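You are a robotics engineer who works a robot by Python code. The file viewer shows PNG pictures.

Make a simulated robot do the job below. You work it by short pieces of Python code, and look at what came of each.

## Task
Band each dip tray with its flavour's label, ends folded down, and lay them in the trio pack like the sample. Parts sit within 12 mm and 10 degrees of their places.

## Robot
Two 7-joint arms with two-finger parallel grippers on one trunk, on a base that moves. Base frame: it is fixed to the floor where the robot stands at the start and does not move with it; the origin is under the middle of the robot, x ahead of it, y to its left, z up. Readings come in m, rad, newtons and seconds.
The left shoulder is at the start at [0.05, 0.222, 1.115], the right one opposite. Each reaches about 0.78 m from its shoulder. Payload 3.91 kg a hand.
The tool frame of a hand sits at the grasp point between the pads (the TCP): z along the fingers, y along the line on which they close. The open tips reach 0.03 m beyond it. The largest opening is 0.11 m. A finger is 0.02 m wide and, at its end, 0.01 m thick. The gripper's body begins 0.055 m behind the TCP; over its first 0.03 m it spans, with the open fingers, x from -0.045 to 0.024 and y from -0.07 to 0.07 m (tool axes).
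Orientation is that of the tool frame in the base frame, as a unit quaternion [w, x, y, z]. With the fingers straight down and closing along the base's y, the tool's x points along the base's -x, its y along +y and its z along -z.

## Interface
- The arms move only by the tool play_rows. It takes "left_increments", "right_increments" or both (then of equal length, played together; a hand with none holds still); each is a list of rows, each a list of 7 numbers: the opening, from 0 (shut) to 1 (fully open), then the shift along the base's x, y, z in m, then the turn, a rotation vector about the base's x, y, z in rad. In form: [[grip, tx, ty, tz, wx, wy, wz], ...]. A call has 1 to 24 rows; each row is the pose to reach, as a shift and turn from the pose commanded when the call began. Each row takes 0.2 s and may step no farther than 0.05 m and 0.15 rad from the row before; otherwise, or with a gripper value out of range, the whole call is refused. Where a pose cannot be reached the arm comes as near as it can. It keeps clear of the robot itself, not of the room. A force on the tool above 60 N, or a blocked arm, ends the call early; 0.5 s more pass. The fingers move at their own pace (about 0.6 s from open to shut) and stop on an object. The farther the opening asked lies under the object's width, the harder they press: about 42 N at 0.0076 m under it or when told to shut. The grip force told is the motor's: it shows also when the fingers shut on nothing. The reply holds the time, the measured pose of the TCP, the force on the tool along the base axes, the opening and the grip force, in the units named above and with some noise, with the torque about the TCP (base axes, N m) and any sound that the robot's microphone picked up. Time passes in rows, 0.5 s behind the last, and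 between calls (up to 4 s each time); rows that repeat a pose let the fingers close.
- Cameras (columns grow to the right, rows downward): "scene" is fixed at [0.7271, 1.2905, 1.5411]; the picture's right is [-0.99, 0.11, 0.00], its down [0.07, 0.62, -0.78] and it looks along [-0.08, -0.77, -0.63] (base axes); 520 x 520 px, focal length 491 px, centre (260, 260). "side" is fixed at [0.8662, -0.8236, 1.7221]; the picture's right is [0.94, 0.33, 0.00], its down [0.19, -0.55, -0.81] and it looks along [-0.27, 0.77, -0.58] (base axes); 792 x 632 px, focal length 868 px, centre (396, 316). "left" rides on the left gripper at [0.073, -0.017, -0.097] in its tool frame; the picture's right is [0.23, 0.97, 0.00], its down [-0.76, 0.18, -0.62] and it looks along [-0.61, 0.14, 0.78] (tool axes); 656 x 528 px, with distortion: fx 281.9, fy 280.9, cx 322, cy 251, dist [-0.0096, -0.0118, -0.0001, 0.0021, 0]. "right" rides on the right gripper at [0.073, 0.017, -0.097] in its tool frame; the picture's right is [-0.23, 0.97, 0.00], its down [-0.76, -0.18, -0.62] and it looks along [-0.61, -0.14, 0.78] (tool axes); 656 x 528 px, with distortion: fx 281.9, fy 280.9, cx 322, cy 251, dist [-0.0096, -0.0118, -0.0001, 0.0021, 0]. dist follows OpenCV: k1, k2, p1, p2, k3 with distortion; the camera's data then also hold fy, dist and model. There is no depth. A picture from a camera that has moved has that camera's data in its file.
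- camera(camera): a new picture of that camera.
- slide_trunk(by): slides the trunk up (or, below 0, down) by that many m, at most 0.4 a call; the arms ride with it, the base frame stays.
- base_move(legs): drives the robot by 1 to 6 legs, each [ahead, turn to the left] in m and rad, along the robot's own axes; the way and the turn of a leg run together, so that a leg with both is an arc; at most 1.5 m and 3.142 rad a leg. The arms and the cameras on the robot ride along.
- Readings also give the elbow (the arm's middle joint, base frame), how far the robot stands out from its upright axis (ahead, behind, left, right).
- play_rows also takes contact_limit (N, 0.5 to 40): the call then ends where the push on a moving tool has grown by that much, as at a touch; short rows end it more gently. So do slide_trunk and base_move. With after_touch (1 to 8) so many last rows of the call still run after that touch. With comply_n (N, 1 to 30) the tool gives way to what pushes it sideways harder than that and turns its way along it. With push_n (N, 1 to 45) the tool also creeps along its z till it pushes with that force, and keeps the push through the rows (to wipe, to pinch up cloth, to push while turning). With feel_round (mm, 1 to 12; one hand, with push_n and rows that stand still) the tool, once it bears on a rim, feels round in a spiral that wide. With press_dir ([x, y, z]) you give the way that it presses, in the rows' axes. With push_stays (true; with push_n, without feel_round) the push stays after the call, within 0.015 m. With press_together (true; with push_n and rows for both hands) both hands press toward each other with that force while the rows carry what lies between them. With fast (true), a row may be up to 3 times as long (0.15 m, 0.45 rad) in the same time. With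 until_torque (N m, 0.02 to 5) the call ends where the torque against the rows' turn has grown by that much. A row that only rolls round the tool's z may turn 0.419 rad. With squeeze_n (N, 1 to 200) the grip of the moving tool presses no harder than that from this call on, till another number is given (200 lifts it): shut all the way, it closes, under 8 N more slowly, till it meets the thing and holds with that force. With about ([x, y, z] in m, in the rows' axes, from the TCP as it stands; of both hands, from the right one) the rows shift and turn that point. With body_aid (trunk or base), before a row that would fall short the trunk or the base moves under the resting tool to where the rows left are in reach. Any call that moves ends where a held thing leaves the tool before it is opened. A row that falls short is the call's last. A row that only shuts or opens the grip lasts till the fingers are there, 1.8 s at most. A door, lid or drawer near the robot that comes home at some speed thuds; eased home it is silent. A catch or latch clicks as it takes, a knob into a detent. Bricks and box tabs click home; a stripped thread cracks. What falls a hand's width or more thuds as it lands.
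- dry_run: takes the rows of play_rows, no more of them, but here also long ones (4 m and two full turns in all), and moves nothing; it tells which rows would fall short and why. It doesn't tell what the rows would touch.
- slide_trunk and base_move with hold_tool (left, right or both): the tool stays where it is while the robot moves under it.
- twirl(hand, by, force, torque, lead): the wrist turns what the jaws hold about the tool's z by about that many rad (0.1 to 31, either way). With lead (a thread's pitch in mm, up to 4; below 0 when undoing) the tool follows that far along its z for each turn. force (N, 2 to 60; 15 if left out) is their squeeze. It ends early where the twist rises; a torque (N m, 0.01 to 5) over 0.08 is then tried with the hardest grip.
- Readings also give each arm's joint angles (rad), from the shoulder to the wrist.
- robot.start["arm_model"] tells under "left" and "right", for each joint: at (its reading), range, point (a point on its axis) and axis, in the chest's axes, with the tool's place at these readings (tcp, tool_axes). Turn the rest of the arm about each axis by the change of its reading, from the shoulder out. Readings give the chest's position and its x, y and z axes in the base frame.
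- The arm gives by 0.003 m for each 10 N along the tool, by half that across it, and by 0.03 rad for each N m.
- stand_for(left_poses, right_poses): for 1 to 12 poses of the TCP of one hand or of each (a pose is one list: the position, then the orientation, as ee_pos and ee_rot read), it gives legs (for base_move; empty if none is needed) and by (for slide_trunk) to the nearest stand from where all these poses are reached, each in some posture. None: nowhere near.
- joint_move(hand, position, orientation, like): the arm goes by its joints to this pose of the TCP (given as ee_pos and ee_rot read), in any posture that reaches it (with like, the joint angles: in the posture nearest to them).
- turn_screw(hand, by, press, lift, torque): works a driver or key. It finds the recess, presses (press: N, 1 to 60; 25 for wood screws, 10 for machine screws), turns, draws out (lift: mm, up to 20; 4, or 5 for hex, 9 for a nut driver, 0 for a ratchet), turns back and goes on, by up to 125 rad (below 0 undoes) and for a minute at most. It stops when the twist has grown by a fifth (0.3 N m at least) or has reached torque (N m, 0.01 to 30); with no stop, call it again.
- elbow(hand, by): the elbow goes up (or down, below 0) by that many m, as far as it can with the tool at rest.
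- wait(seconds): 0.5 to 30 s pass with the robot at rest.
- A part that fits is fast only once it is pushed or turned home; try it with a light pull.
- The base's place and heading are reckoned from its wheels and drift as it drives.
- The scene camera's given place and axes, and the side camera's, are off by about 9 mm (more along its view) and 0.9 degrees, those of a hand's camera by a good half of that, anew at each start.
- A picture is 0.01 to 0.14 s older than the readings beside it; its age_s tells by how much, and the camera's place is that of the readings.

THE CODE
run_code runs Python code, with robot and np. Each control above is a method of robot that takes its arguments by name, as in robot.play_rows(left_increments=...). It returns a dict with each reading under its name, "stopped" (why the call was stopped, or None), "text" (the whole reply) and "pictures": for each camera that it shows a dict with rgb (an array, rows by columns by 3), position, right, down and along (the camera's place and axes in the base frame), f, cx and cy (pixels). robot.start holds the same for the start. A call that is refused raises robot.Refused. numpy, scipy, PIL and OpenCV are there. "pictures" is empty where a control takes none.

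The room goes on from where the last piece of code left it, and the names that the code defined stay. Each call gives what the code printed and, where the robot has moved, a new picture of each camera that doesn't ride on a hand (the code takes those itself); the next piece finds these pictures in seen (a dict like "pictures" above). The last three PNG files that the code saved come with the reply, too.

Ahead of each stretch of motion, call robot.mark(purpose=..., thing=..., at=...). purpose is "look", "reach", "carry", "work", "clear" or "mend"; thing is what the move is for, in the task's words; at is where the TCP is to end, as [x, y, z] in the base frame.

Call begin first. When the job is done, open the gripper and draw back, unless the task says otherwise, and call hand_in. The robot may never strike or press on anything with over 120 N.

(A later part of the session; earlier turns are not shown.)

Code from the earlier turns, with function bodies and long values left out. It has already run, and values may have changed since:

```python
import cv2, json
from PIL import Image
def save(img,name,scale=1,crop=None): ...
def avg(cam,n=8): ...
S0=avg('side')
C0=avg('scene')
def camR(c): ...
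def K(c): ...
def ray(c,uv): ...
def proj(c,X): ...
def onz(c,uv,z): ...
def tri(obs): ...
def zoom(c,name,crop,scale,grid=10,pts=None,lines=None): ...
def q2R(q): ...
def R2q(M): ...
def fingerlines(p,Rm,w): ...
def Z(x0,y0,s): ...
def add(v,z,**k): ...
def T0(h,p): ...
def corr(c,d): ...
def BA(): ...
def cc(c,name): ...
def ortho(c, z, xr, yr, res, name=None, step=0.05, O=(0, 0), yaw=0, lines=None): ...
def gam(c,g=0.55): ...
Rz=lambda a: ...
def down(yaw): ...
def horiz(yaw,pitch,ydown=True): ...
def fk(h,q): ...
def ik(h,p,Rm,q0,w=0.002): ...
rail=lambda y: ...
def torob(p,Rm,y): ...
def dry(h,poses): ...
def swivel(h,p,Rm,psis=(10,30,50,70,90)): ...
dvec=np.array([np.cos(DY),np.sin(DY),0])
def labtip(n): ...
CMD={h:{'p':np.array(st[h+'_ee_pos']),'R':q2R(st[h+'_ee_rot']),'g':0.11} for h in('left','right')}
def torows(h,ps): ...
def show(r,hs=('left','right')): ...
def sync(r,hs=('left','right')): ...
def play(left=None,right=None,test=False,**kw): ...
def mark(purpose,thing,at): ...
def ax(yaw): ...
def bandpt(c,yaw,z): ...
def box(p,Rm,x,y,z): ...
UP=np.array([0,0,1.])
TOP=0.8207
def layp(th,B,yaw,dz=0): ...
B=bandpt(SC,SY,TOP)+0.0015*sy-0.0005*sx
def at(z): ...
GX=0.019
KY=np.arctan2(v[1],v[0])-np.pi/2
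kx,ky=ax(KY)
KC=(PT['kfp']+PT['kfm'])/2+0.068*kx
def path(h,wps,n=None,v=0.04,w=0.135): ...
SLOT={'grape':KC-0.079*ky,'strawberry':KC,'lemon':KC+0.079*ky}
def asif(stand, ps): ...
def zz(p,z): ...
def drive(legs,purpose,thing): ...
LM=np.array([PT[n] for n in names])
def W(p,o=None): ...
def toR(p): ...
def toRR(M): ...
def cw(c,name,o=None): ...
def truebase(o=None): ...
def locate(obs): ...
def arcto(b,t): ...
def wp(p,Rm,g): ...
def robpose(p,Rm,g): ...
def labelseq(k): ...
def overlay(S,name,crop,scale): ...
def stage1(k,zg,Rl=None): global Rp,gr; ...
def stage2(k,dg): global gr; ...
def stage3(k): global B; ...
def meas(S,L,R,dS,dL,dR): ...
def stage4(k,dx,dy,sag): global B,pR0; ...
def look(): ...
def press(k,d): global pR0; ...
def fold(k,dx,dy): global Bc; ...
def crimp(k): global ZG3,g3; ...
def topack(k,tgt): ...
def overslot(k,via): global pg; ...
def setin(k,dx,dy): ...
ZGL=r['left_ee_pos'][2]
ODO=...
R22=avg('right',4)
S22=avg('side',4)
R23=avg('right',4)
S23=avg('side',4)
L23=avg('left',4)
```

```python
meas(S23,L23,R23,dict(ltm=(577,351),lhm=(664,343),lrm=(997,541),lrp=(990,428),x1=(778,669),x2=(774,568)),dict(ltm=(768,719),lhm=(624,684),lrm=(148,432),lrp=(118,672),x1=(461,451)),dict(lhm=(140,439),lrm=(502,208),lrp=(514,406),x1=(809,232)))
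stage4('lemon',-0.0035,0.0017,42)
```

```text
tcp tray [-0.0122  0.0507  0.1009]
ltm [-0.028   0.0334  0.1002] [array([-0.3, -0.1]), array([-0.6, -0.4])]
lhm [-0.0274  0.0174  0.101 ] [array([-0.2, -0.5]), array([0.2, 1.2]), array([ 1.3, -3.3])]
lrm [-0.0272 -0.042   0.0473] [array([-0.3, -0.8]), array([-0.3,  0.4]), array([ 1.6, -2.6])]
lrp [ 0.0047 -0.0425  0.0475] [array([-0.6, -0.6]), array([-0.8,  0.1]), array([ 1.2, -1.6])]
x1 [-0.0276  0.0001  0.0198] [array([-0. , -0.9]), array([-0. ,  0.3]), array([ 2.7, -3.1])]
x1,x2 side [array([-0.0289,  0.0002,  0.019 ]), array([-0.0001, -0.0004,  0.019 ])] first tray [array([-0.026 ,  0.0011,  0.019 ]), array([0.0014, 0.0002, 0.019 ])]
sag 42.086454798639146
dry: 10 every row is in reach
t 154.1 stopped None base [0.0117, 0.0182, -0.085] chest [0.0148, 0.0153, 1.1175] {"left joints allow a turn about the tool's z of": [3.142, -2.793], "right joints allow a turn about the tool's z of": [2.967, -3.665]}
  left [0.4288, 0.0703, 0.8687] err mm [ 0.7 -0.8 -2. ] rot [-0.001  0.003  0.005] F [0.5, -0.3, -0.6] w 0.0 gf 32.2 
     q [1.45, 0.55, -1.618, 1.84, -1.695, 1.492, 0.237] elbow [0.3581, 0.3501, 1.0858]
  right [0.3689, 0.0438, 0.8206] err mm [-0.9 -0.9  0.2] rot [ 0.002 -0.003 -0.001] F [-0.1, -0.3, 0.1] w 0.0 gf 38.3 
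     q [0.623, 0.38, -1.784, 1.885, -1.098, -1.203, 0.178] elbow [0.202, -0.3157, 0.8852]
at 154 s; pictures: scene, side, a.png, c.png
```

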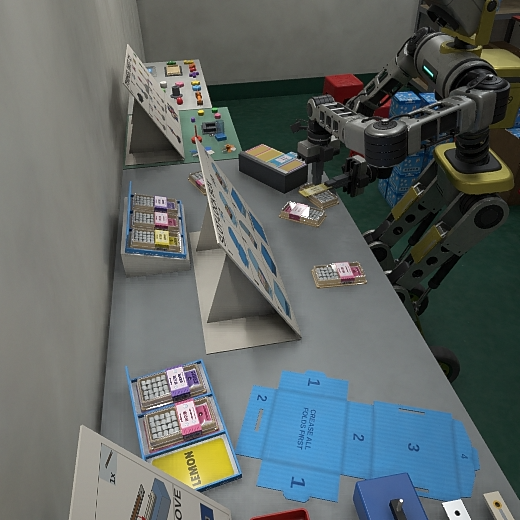

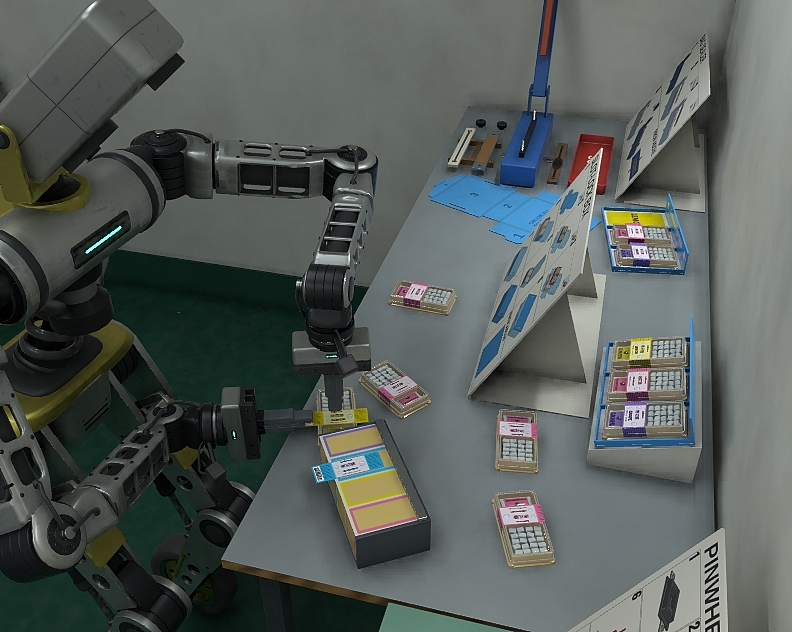

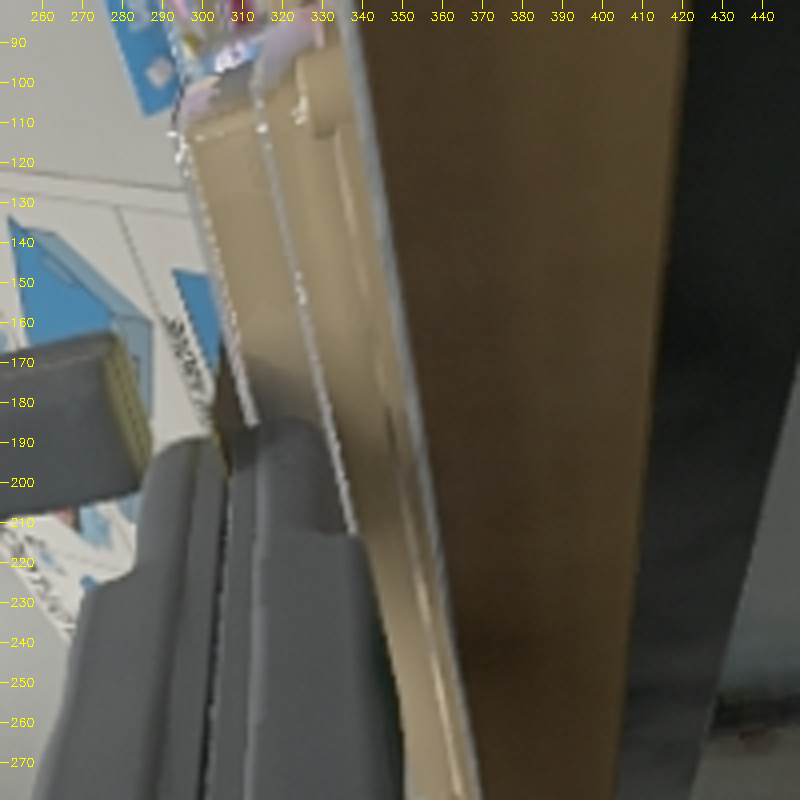

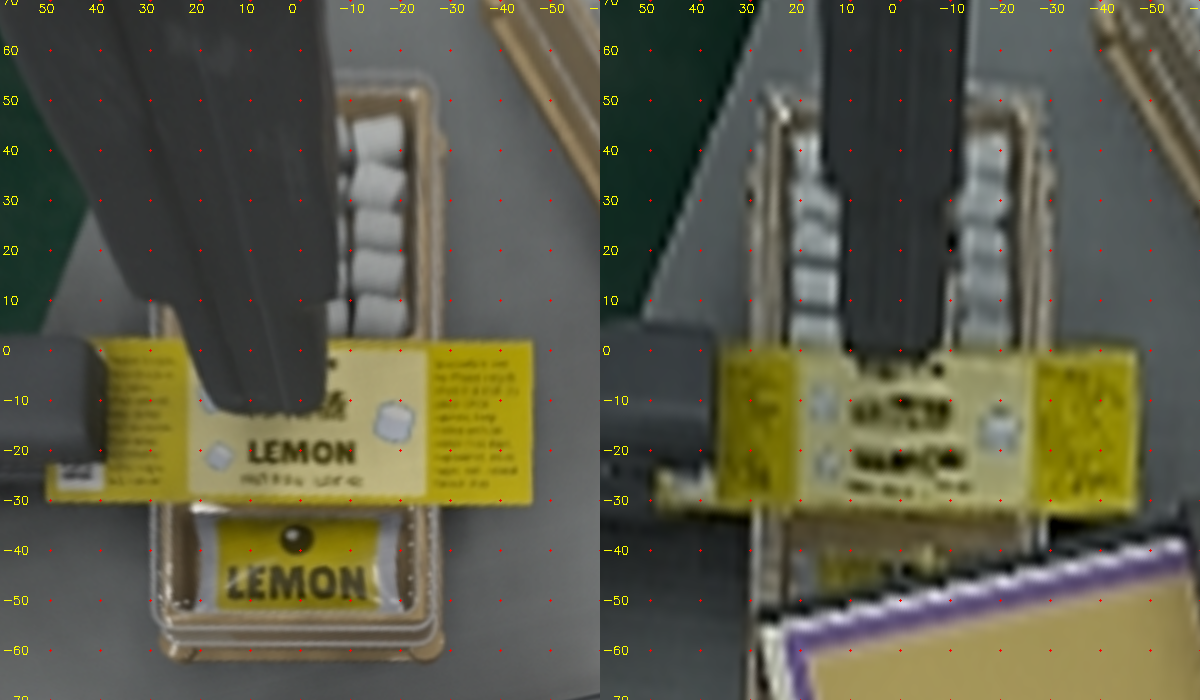

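```python
pp=zz(B,TOP+0.03-0.0016); Rl=CMD['left']['R']
mark('work','lemon label',toR(pp))
r=play([(toR(pp+h*UP),Rl,0) for h in (0.012,0.006,0.002,0.0)])
if r['left_force'][2]>4: fold('lemon',-0.003,0.0014)
else: look()
```

```text
t 155.2 stopped None base [0.0117, 0.0183, -0.085] chest [0.0146, 0.0154, 1.1176] {"left joints allow a turn about the tool's z of": [3.142, -2.793]}
  left [0.4293, 0.0707, 0.8512] err mm [ 1.2 -0.4  2.1] rot [-0.003  0.002 -0.   ] F [0.0, 0.7, 4.1] w 0.0 gf 32.1 
     q [1.415, 0.545, -1.639, 1.824, -1.733, 1.459, 0.232] elbow [0.3529, 0.347, 1.0733]
dry: 10 every row is in reach
t 157.8 stopped None base [0.0117, 0.0183, -0.085] chest [0.0146, 0.0153, 1.1175] {"right joints allow a turn about the tool's z of": [5.585, -3.491]}
  right [0.3584, -0.0822, 0.8911] err mm [-1.1 -0.6  1.1] rot [ 0.003  0.002 -0.006] F [-0.5, -0.3, -0.1] w 0.0161 gf 0.0 
     q [0.836, 0.969, -1.822, 2.339, -1.056, -0.922, 0.286] elbow [0.1573, -0.4548, 0.9924]
t 159.2 stopped None base [0.0117, 0.0182, -0.085] chest [0.0148, 0.0153, 1.1175] {"left joints allow a turn about the tool's z of": [3.142, -2.793]}
  left [0.4282, 0.0712, 0.8543] err mm [ 0.  -0.5 -1.4] rot [-0.004  0.    -0.   ] F [-0.9, 0.6, -0.1] w 0.068 gf 0.1 
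     q [1.424, 0.548, -1.632, 1.833, -1.726, 1.47, 0.234] elbow [0.356, 0.3477, 1.079]
t 160.6 stopped None base [0.0117, 0.0183, -0.085] chest [0.0148, 0.0154, 1.1171] {"left joints allow a turn about the tool's z of": [3.142, -2.793]}
  left [0.4293, 0.0707, 0.8359] err mm [ 1.1 -1.  -0.1] rot [-0.003  0.002 -0.002] F [0.5, -0.3, 0.6] w 0.068 gf 0.1 
     q [1.407, 0.539, -1.674, 1.812, -1.751, 1.422, 0.23] elbow [0.3532, 0.3486, 1.0704]
at 161 s; pictures: scene, side, a.png, c.png
```

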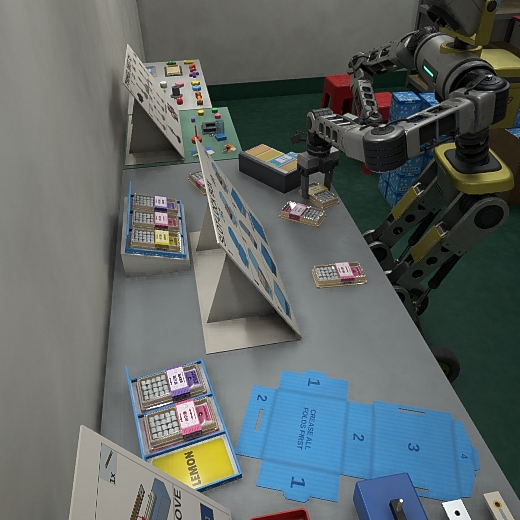

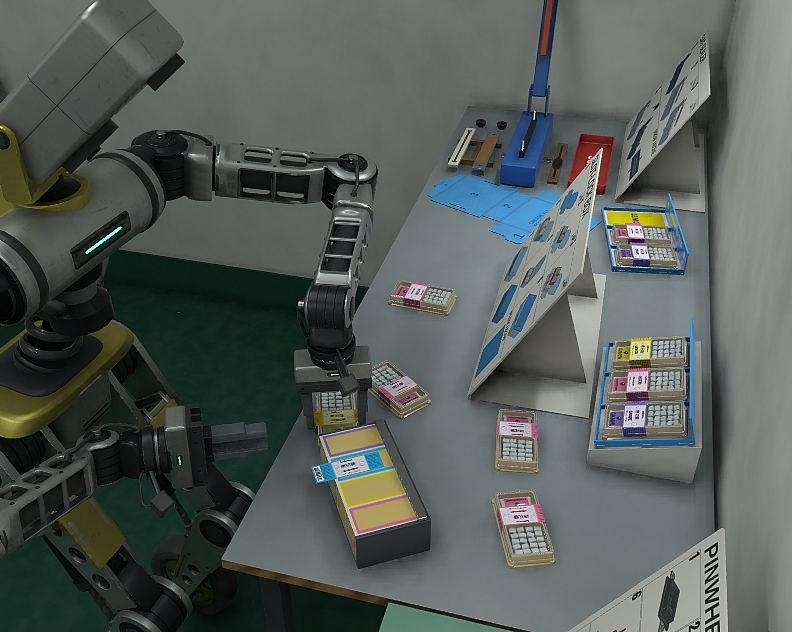

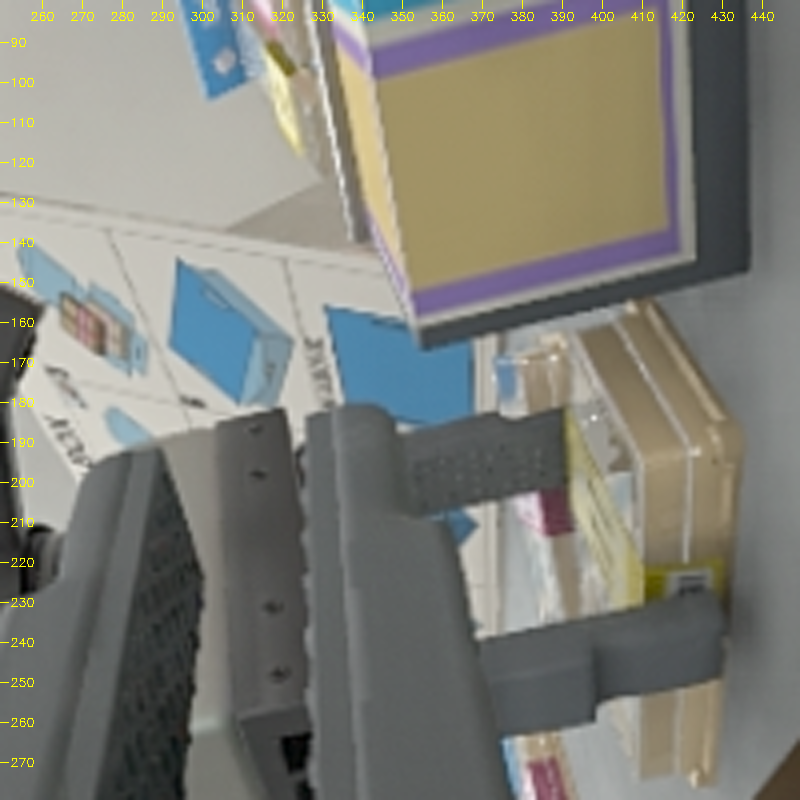

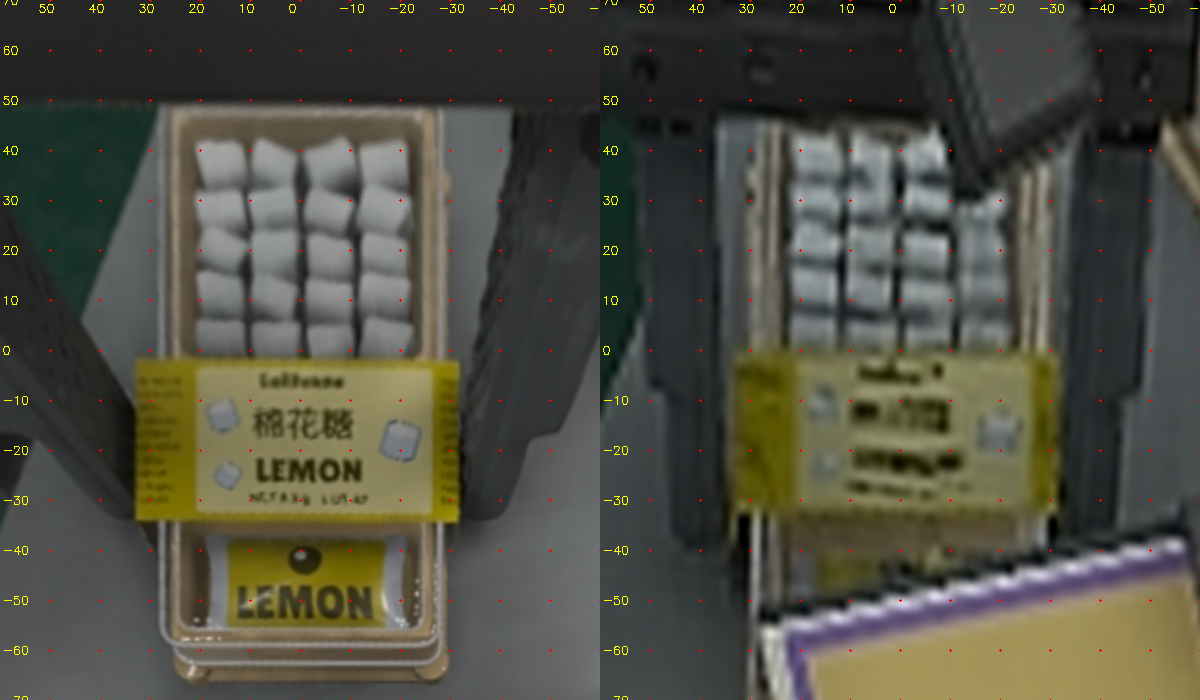

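```python
crimp('lemon')
```

```text
t 161.4 stopped None base [0.0117, 0.0182, -0.085] chest [0.0148, 0.0153, 1.1171] {'left_mean force': [0.17, -0.22, -0.02], 'right_mean force': [0.34, -0.07, 0.08], "left joints allow a turn about the tool's z of": [3.142, -2.793], 'heard': 'thud, thud'}
  left [0.4293, 0.0707, 0.8356] err mm [ 1.1 -1.  -0.4] rot [-0.003  0.002 -0.002] F [-0.2, -1.3, 0.1] w 0.0638 gf 7.6 
     q [1.407, 0.539, -1.674, 1.81, -1.751, 1.422, 0.23] elbow [0.3517, 0.3481, 1.0728]
t 164.0 stopped None base [0.0117, 0.0182, -0.085] chest [0.0148, 0.0153, 1.1171] {"left joints allow a turn about the tool's z of": [3.142, -2.793]}
  left [0.4156, 0.0994, 0.841] err mm [ 0.2 -0.5 -1.2] rot [-0.004  0.    -0.002] F [-0.2, 0.1, 0.6] w 0.0561 gf 16.4 
     q [1.414, 0.646, -1.676, 1.92, -1.758, 1.426, 0.23] elbow [0.3442, 0.3753, 1.0775]
at 164 s; pictures: scene, side, a.png, c.png
```

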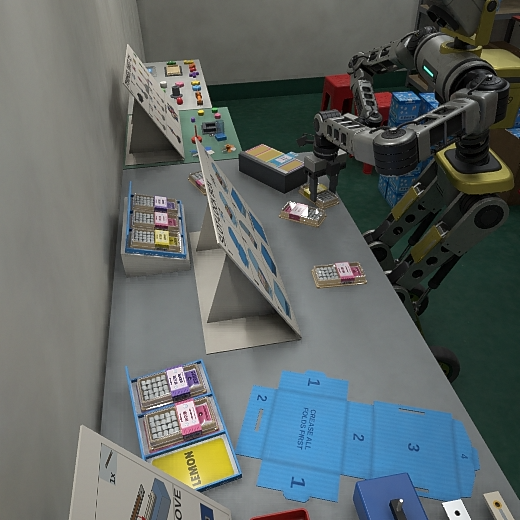

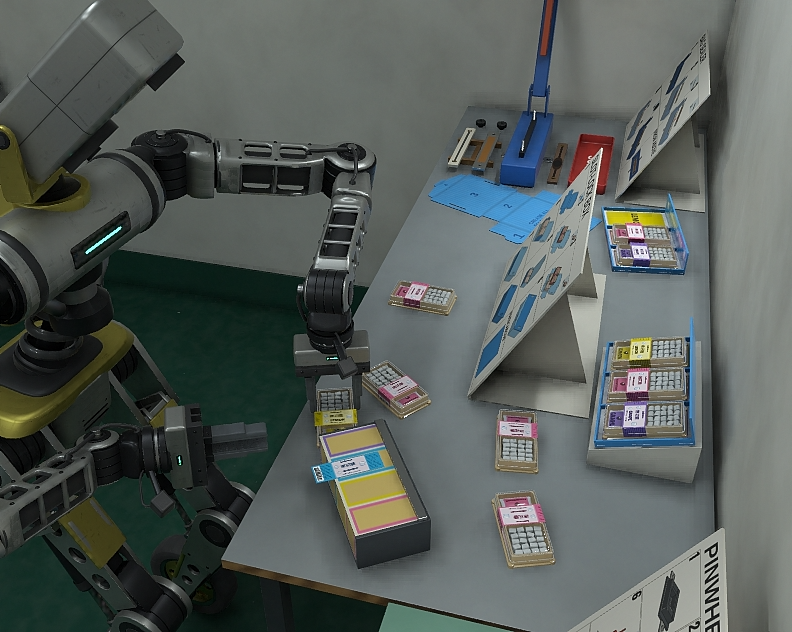

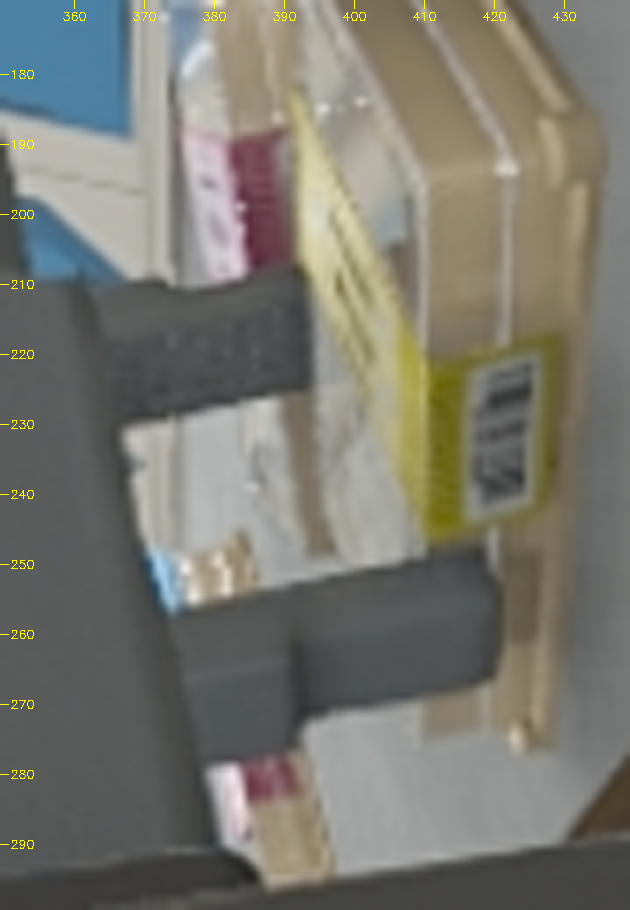

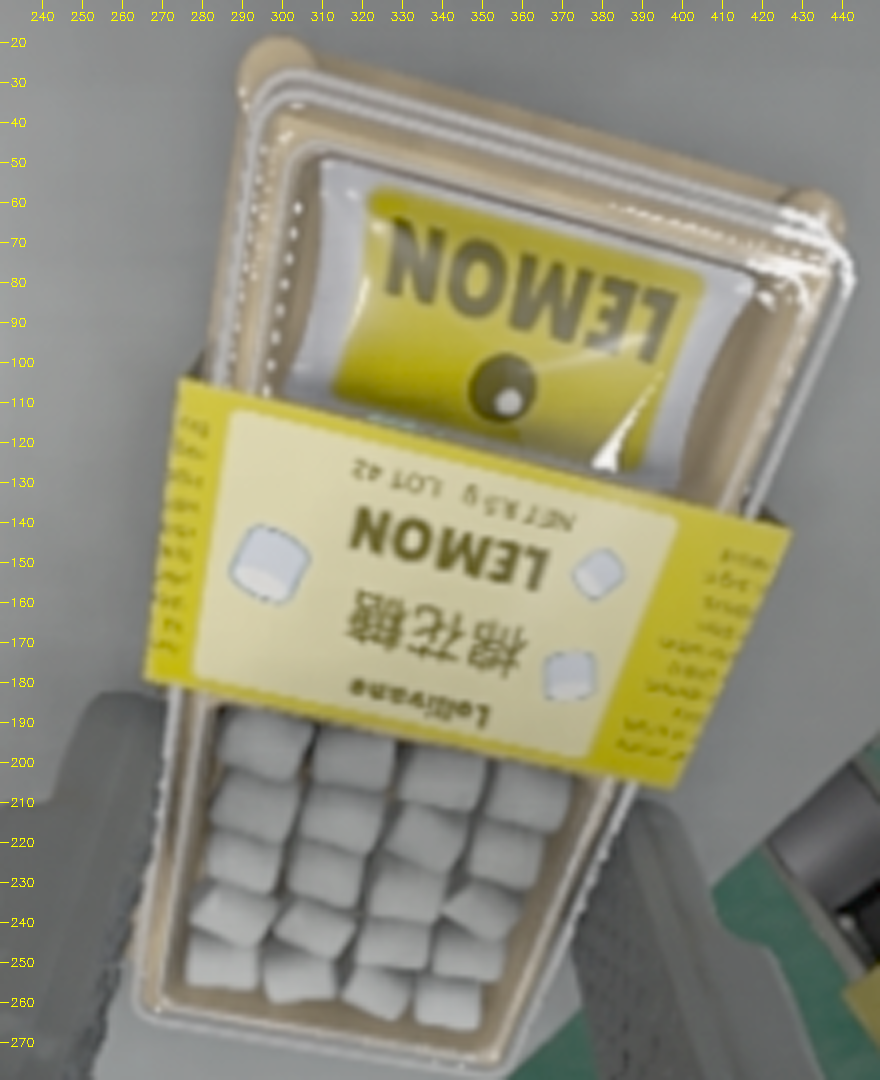

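```python
topack('lemon',(0.10,0.885))
ODO=ODO+np.array([0.011,0.008,-0.033])
L24=avg('left',4)
zoom(L24,'a.png',(0,0,656,400),2,20,pts=proj(cw(L24,'left'),LM))
Sc=cc(S0,'side'); Cc=cc(C0,'scene')
print('card 2',onz(Sc,[(614,201),(704,212)],0.801), tri([(Sc,(710,93)),(Cc,(80,426))]), SLOT['lemon']+GX*kx)
```

```text
t 166.9 stopped None base [0.0117, 0.0182, -0.085] chest [0.0148, 0.0154, 1.1178] {"left joints allow a turn about the tool's z of": [2.269, -3.665]}
  left [0.4106, 0.3359, 0.9647] err mm [ 0.5  0.4 -0.3] rot [0.003 0.    0.003] F [0.4, 0.8, -0.7] w 0.0556 gf 16.0 
     q [1.62, 1.37, -1.496, 2.023, -1.51, 1.681, -0.688] elbow [0.1847, 0.5139, 1.1204]
[ 0.1202 -0.0753 -1.6005] [np.float64(-0.9608980422652991), np.float64(0.1013948280236665)]
aim [ 0.092  0.877 -1.51 ]
t 175.5 stopped None base [0.069, 0.8657, -1.491] chest [0.0703, 0.8683, 1.1176] {}
  left [0.4515, 0.5298, 0.9659] err mm [4.1 5.  0.9] rot [ 0.001 -0.004  0.003] F [-0.1, 0.5, -0.6] w 0.0556 gf 16.3 
     q [1.618, 1.368, -1.494, 2.023, -1.51, 1.681, -0.688] elbow [0.5906, 0.7824, 1.1233]
  right [0.0316, 0.5131, 0.8915] err mm [4.  6.8 1.5] rot [ 0.003 -0.001  0.008] F [0.9, -1.1, 0.1] w 0.0161 gf 0.0 
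     q [0.836, 0.972, -1.82, 2.335, -1.065, -0.908, 0.293] elbow [-0.3691, 0.6489, 0.9885]
card 2 [[0.7531 0.9555 0.801 ]
 [0.9443 0.9653 0.801 ]] (array([0.9051, 0.96  , 1.066 ]), [array([-0.4,  0.1]), array([-0.7,  0. ])]) [0.8255 0.8783 0.8135]
at 176 s; pictures: scene, side, a.png
```

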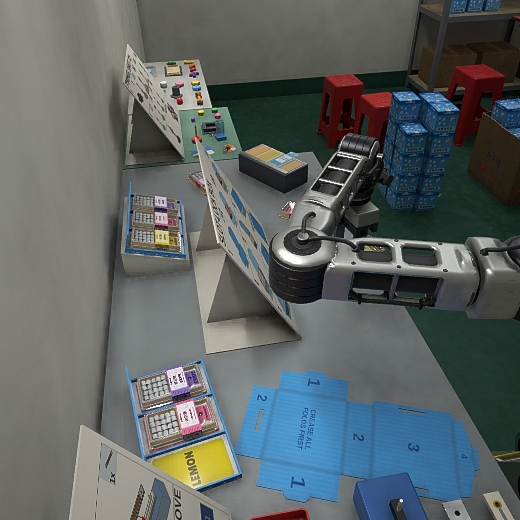

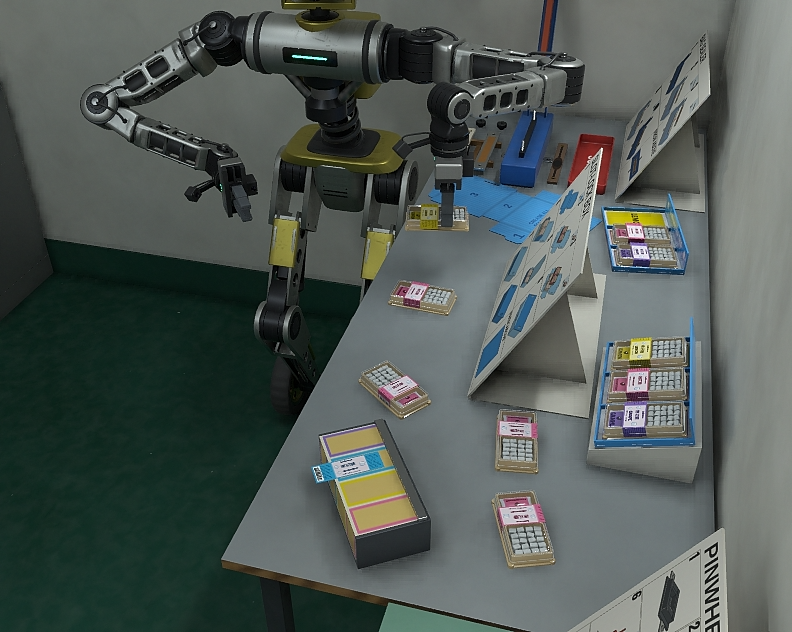

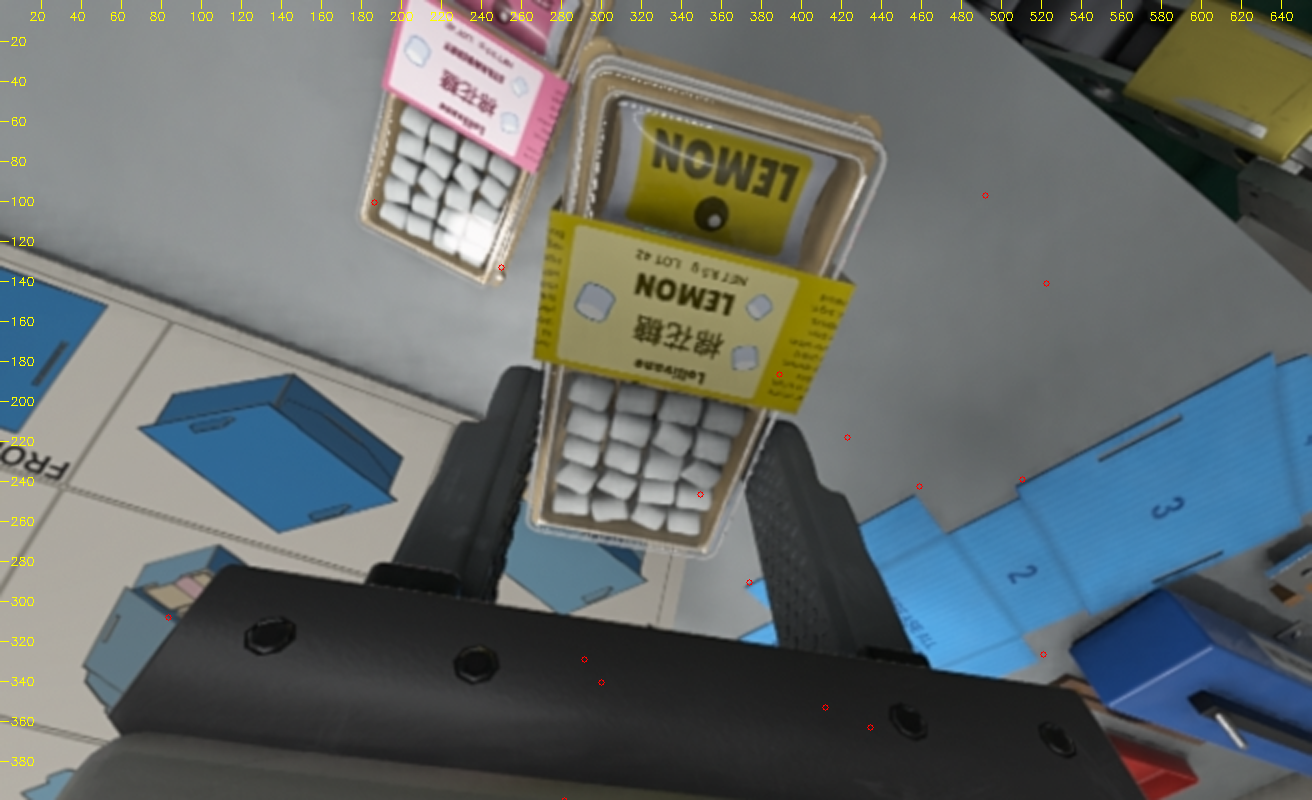

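```python
ODO=locate([(L24,'left',Z(0,0,2),dict(b2mp=(497,276),sh1=(915,494),sh3=(1016,487),sh5=(745,588),sh2=(1038,662)))])
ODO[1]+=0.002
overslot('lemon',[(0.60,0.725,0.955),(0.74,0.835,0.915)])
```

```text
odo [ 0.0259  0.0122 -0.0181] res [ 1.7  0.5 -0.6 -0.4 -0.5 -0.3  0.1 -0.7 -0.5 -1.8] true base [ 0.1106  0.8765 -1.5091] -86.46660687502927
dry: 17 every row is in reach
t 179.4 stopped None base [0.069, 0.8655, -1.491] chest [0.0703, 0.8658, 1.1196] {"left joints allow a turn about the tool's z of": [0.698, -5.236]}
  left [0.7824, 0.8792, 0.8831] err mm [-1.4  0.8 -1.9] rot [0.001 0.004 0.004] F [0.4, 0.6, -0.5] w 0.0556 gf 16.8 
     q [1.679, 2.213, -1.73, 1.292, -1.614, 1.489, -2.316] elbow [0.5302, 1.0178, 1.0988]
at 179 s; pictures: scene, side, b.png, a.png
```

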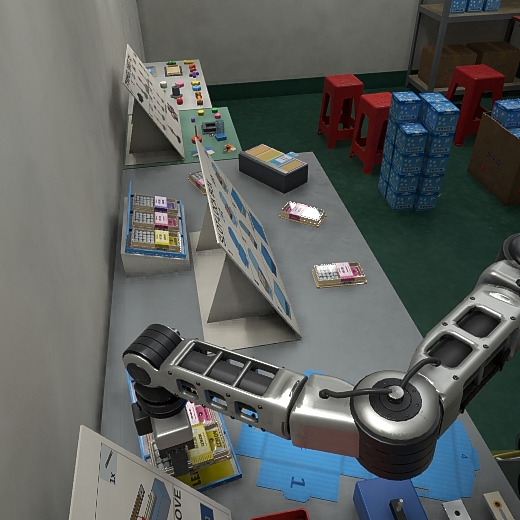

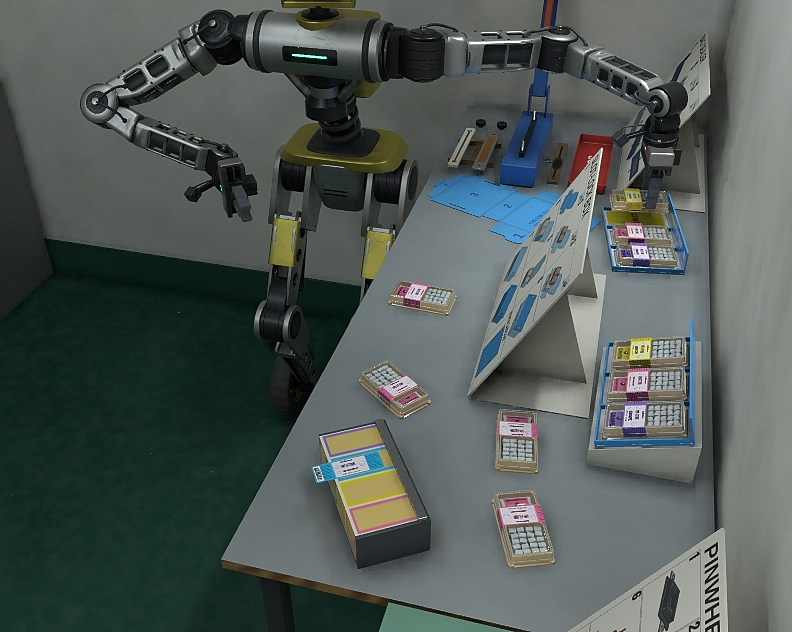

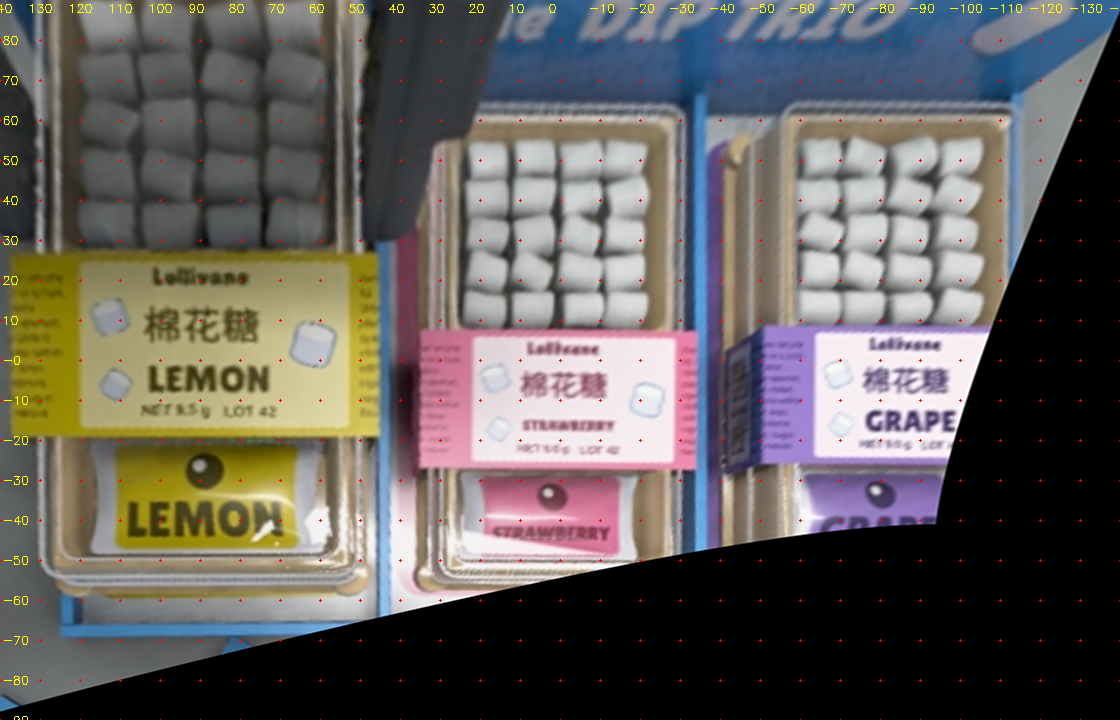

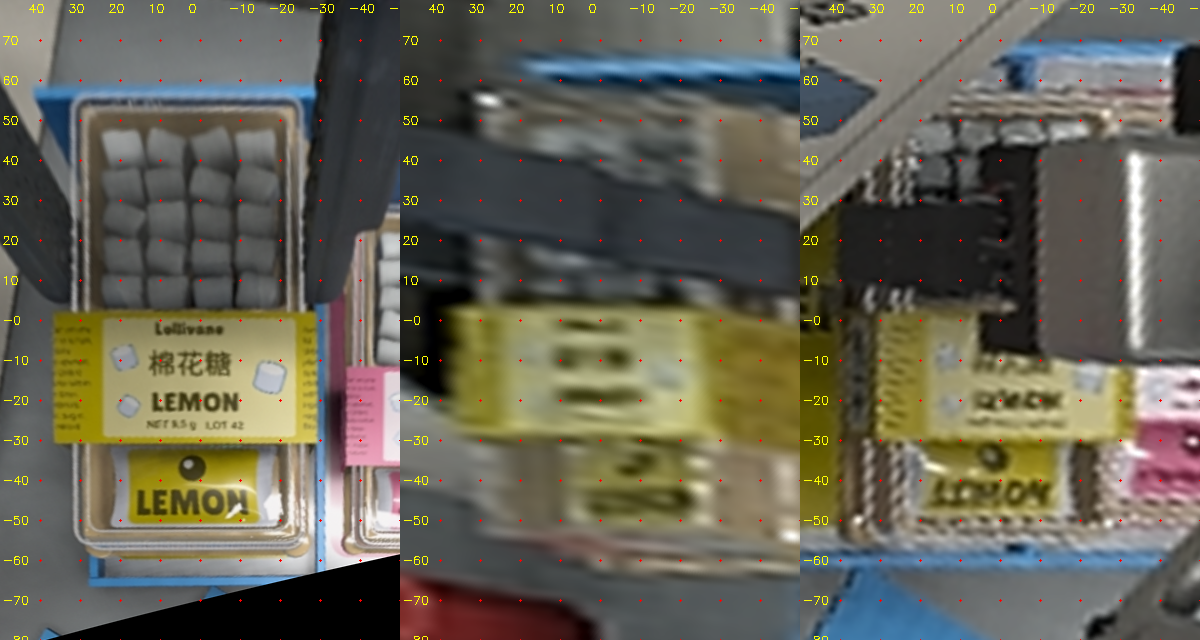

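```python
setin('lemon',0.0,0.0013)
```

```text
t 180.5 stopped None base [0.069, 0.8655, -1.491] chest [0.0709, 0.8657, 1.1193] {"left joints allow a turn about the tool's z of": [0.524, -5.411]}
  left [0.7836, 0.8796, 0.855] err mm [ 0.1 -0.1 -1. ] rot [0.003 0.004 0.004] F [0.1, 0.0, -0.5] w 0.0556 gf 16.0 
     q [1.74, 2.21, -1.826, 1.269, -1.634, 1.433, -2.325] elbow [0.5297, 1.016, 1.0847]
t 181.8 stopped stopped in row 3 (left hand): the force on the tool changed by as much as was asked; the commanded pose now lies on the row's line, as far along as the tool got base [0.0691, 0.8655, -1.491] chest [0.0709, 0.8657, 1.1192] {"left joints allow a turn about the tool's z of": [0.524, -5.411], 'stopped in row 3 (left hand)': "the force on the tool changed by as much as was asked; the commanded pose now lies on the row's line, as far along as the tool got"}
  left [0.7844, 0.8811, 0.8442] err mm [0.9 1.4 0.2] rot [0.001 0.004 0.004] F [-0.2, 0.1, 0.2] w 0.0556 gf 16.6 
     q [1.749, 2.206, -1.859, 1.258, -1.628, 1.407, -2.328] elbow [0.5331, 1.0119, 1.0837]
at 182 s; pictures: scene, side, a.png
```

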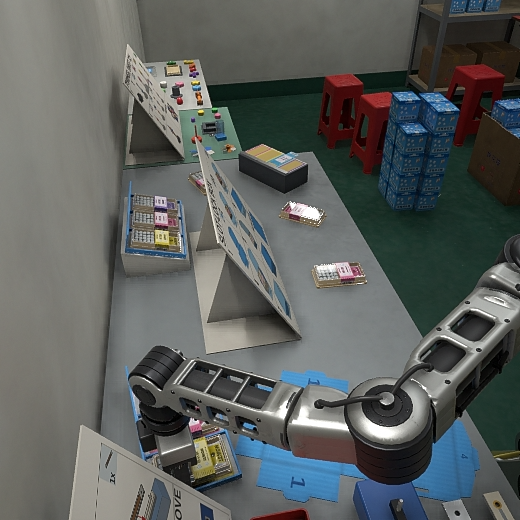

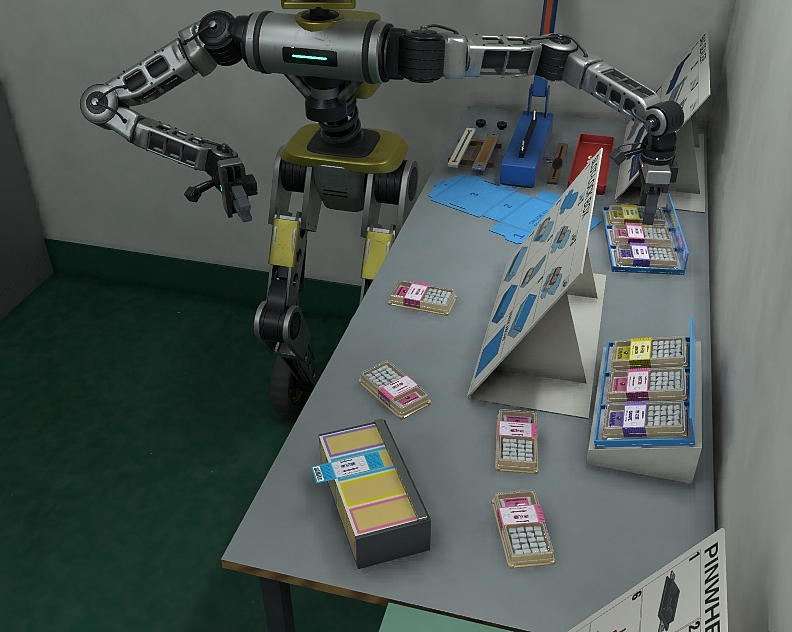

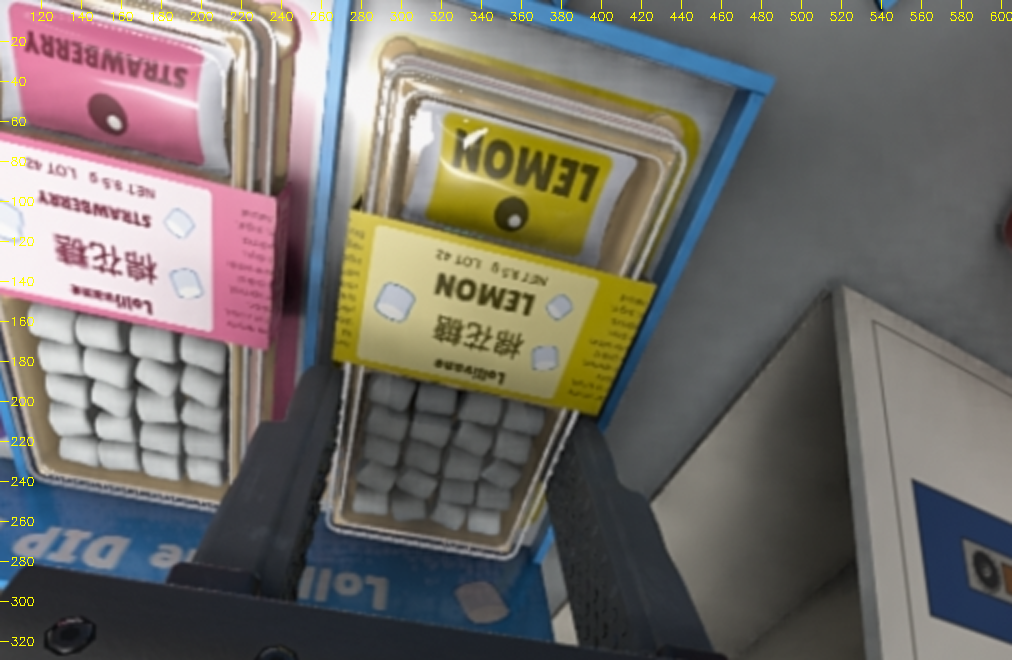

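```python
p0=CMD['left']['p'].copy(); R0c=CMD['left']['R']; CMD['left']['g']=0.065
pl=[(p0,R0c,0.065)]+path('left',[(p0+0.03*UP,R0c,0.065),wp((0.76,0.835,0.92),down(KY),0.075),wp((0.64,0.775,0.965),down(KY),0.11)])
pr=[(CMD['right']['p'],CMD['right']['R'],g) for g in np.r_[0.016,np.linspace(0.016,0.11,len(pl)-1)]]
if play(pl,pr,test=True):
    mark('clear','trio pack',pl[-1][0]); play(pl,pr)
Lf=avg('left',8); Sf=avg('side',8); Cf=avg('scene',8)
ims=[ortho(c,0.8245,(-0.08,0.08),(-0.14,0.14),0.00025,None,0.01,KC,KY) for c in (cw(Lf,'left'),cc(Cf,'scene'))]
Image.fromarray(np.vstack(ims)).save('a.png')
zoom(Sf,'b.png',(580,180,720,460),5,20)
d=np.abs(cv2.GaussianBlur(Sf['rgb'].astype(float),(0,0),1)-cv2.GaussianBlur(S0['rgb'].astype(float),(0,0),1)).max(2)
Image.fromarray(np.clip(d*4,0,255).astype(np.uint8)).save('c.png')
```

```text
dry: 10 every row is in reach
t 184.5 stopped None base [0.0691, 0.8655, -1.491] chest [0.0706, 0.8661, 1.1177] {"left joints allow a turn about the tool's z of": [1.396, -4.538], "right joints allow a turn about the tool's z of": [5.585, -3.491]}
  left [0.5981, 0.7728, 0.9659] err mm [-1.8 -0.3  0.9] rot [ 0.001 -0.006 -0.002] F [0.5, 0.1, -0.8] w 0.1101 gf 0.0 
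     q [1.618, 2.325, -1.445, 2.168, -1.515, 1.721, -1.566] elbow [0.5106, 1.0448, 1.1111]
  right [0.0322, 0.5121, 0.8889] err mm [ 0.6 -1.  -2.6] rot [0. 0. 0.] F [0.5, -0.2, 0.1] w 0.1098 gf 0.2 
     q [0.833, 0.969, -1.82, 2.332, -1.068, -0.909, 0.295] elbow [-0.3697, 0.6467, 0.9909]
at 185 s; pictures: scene, side, a.png, b.png, c.png
```

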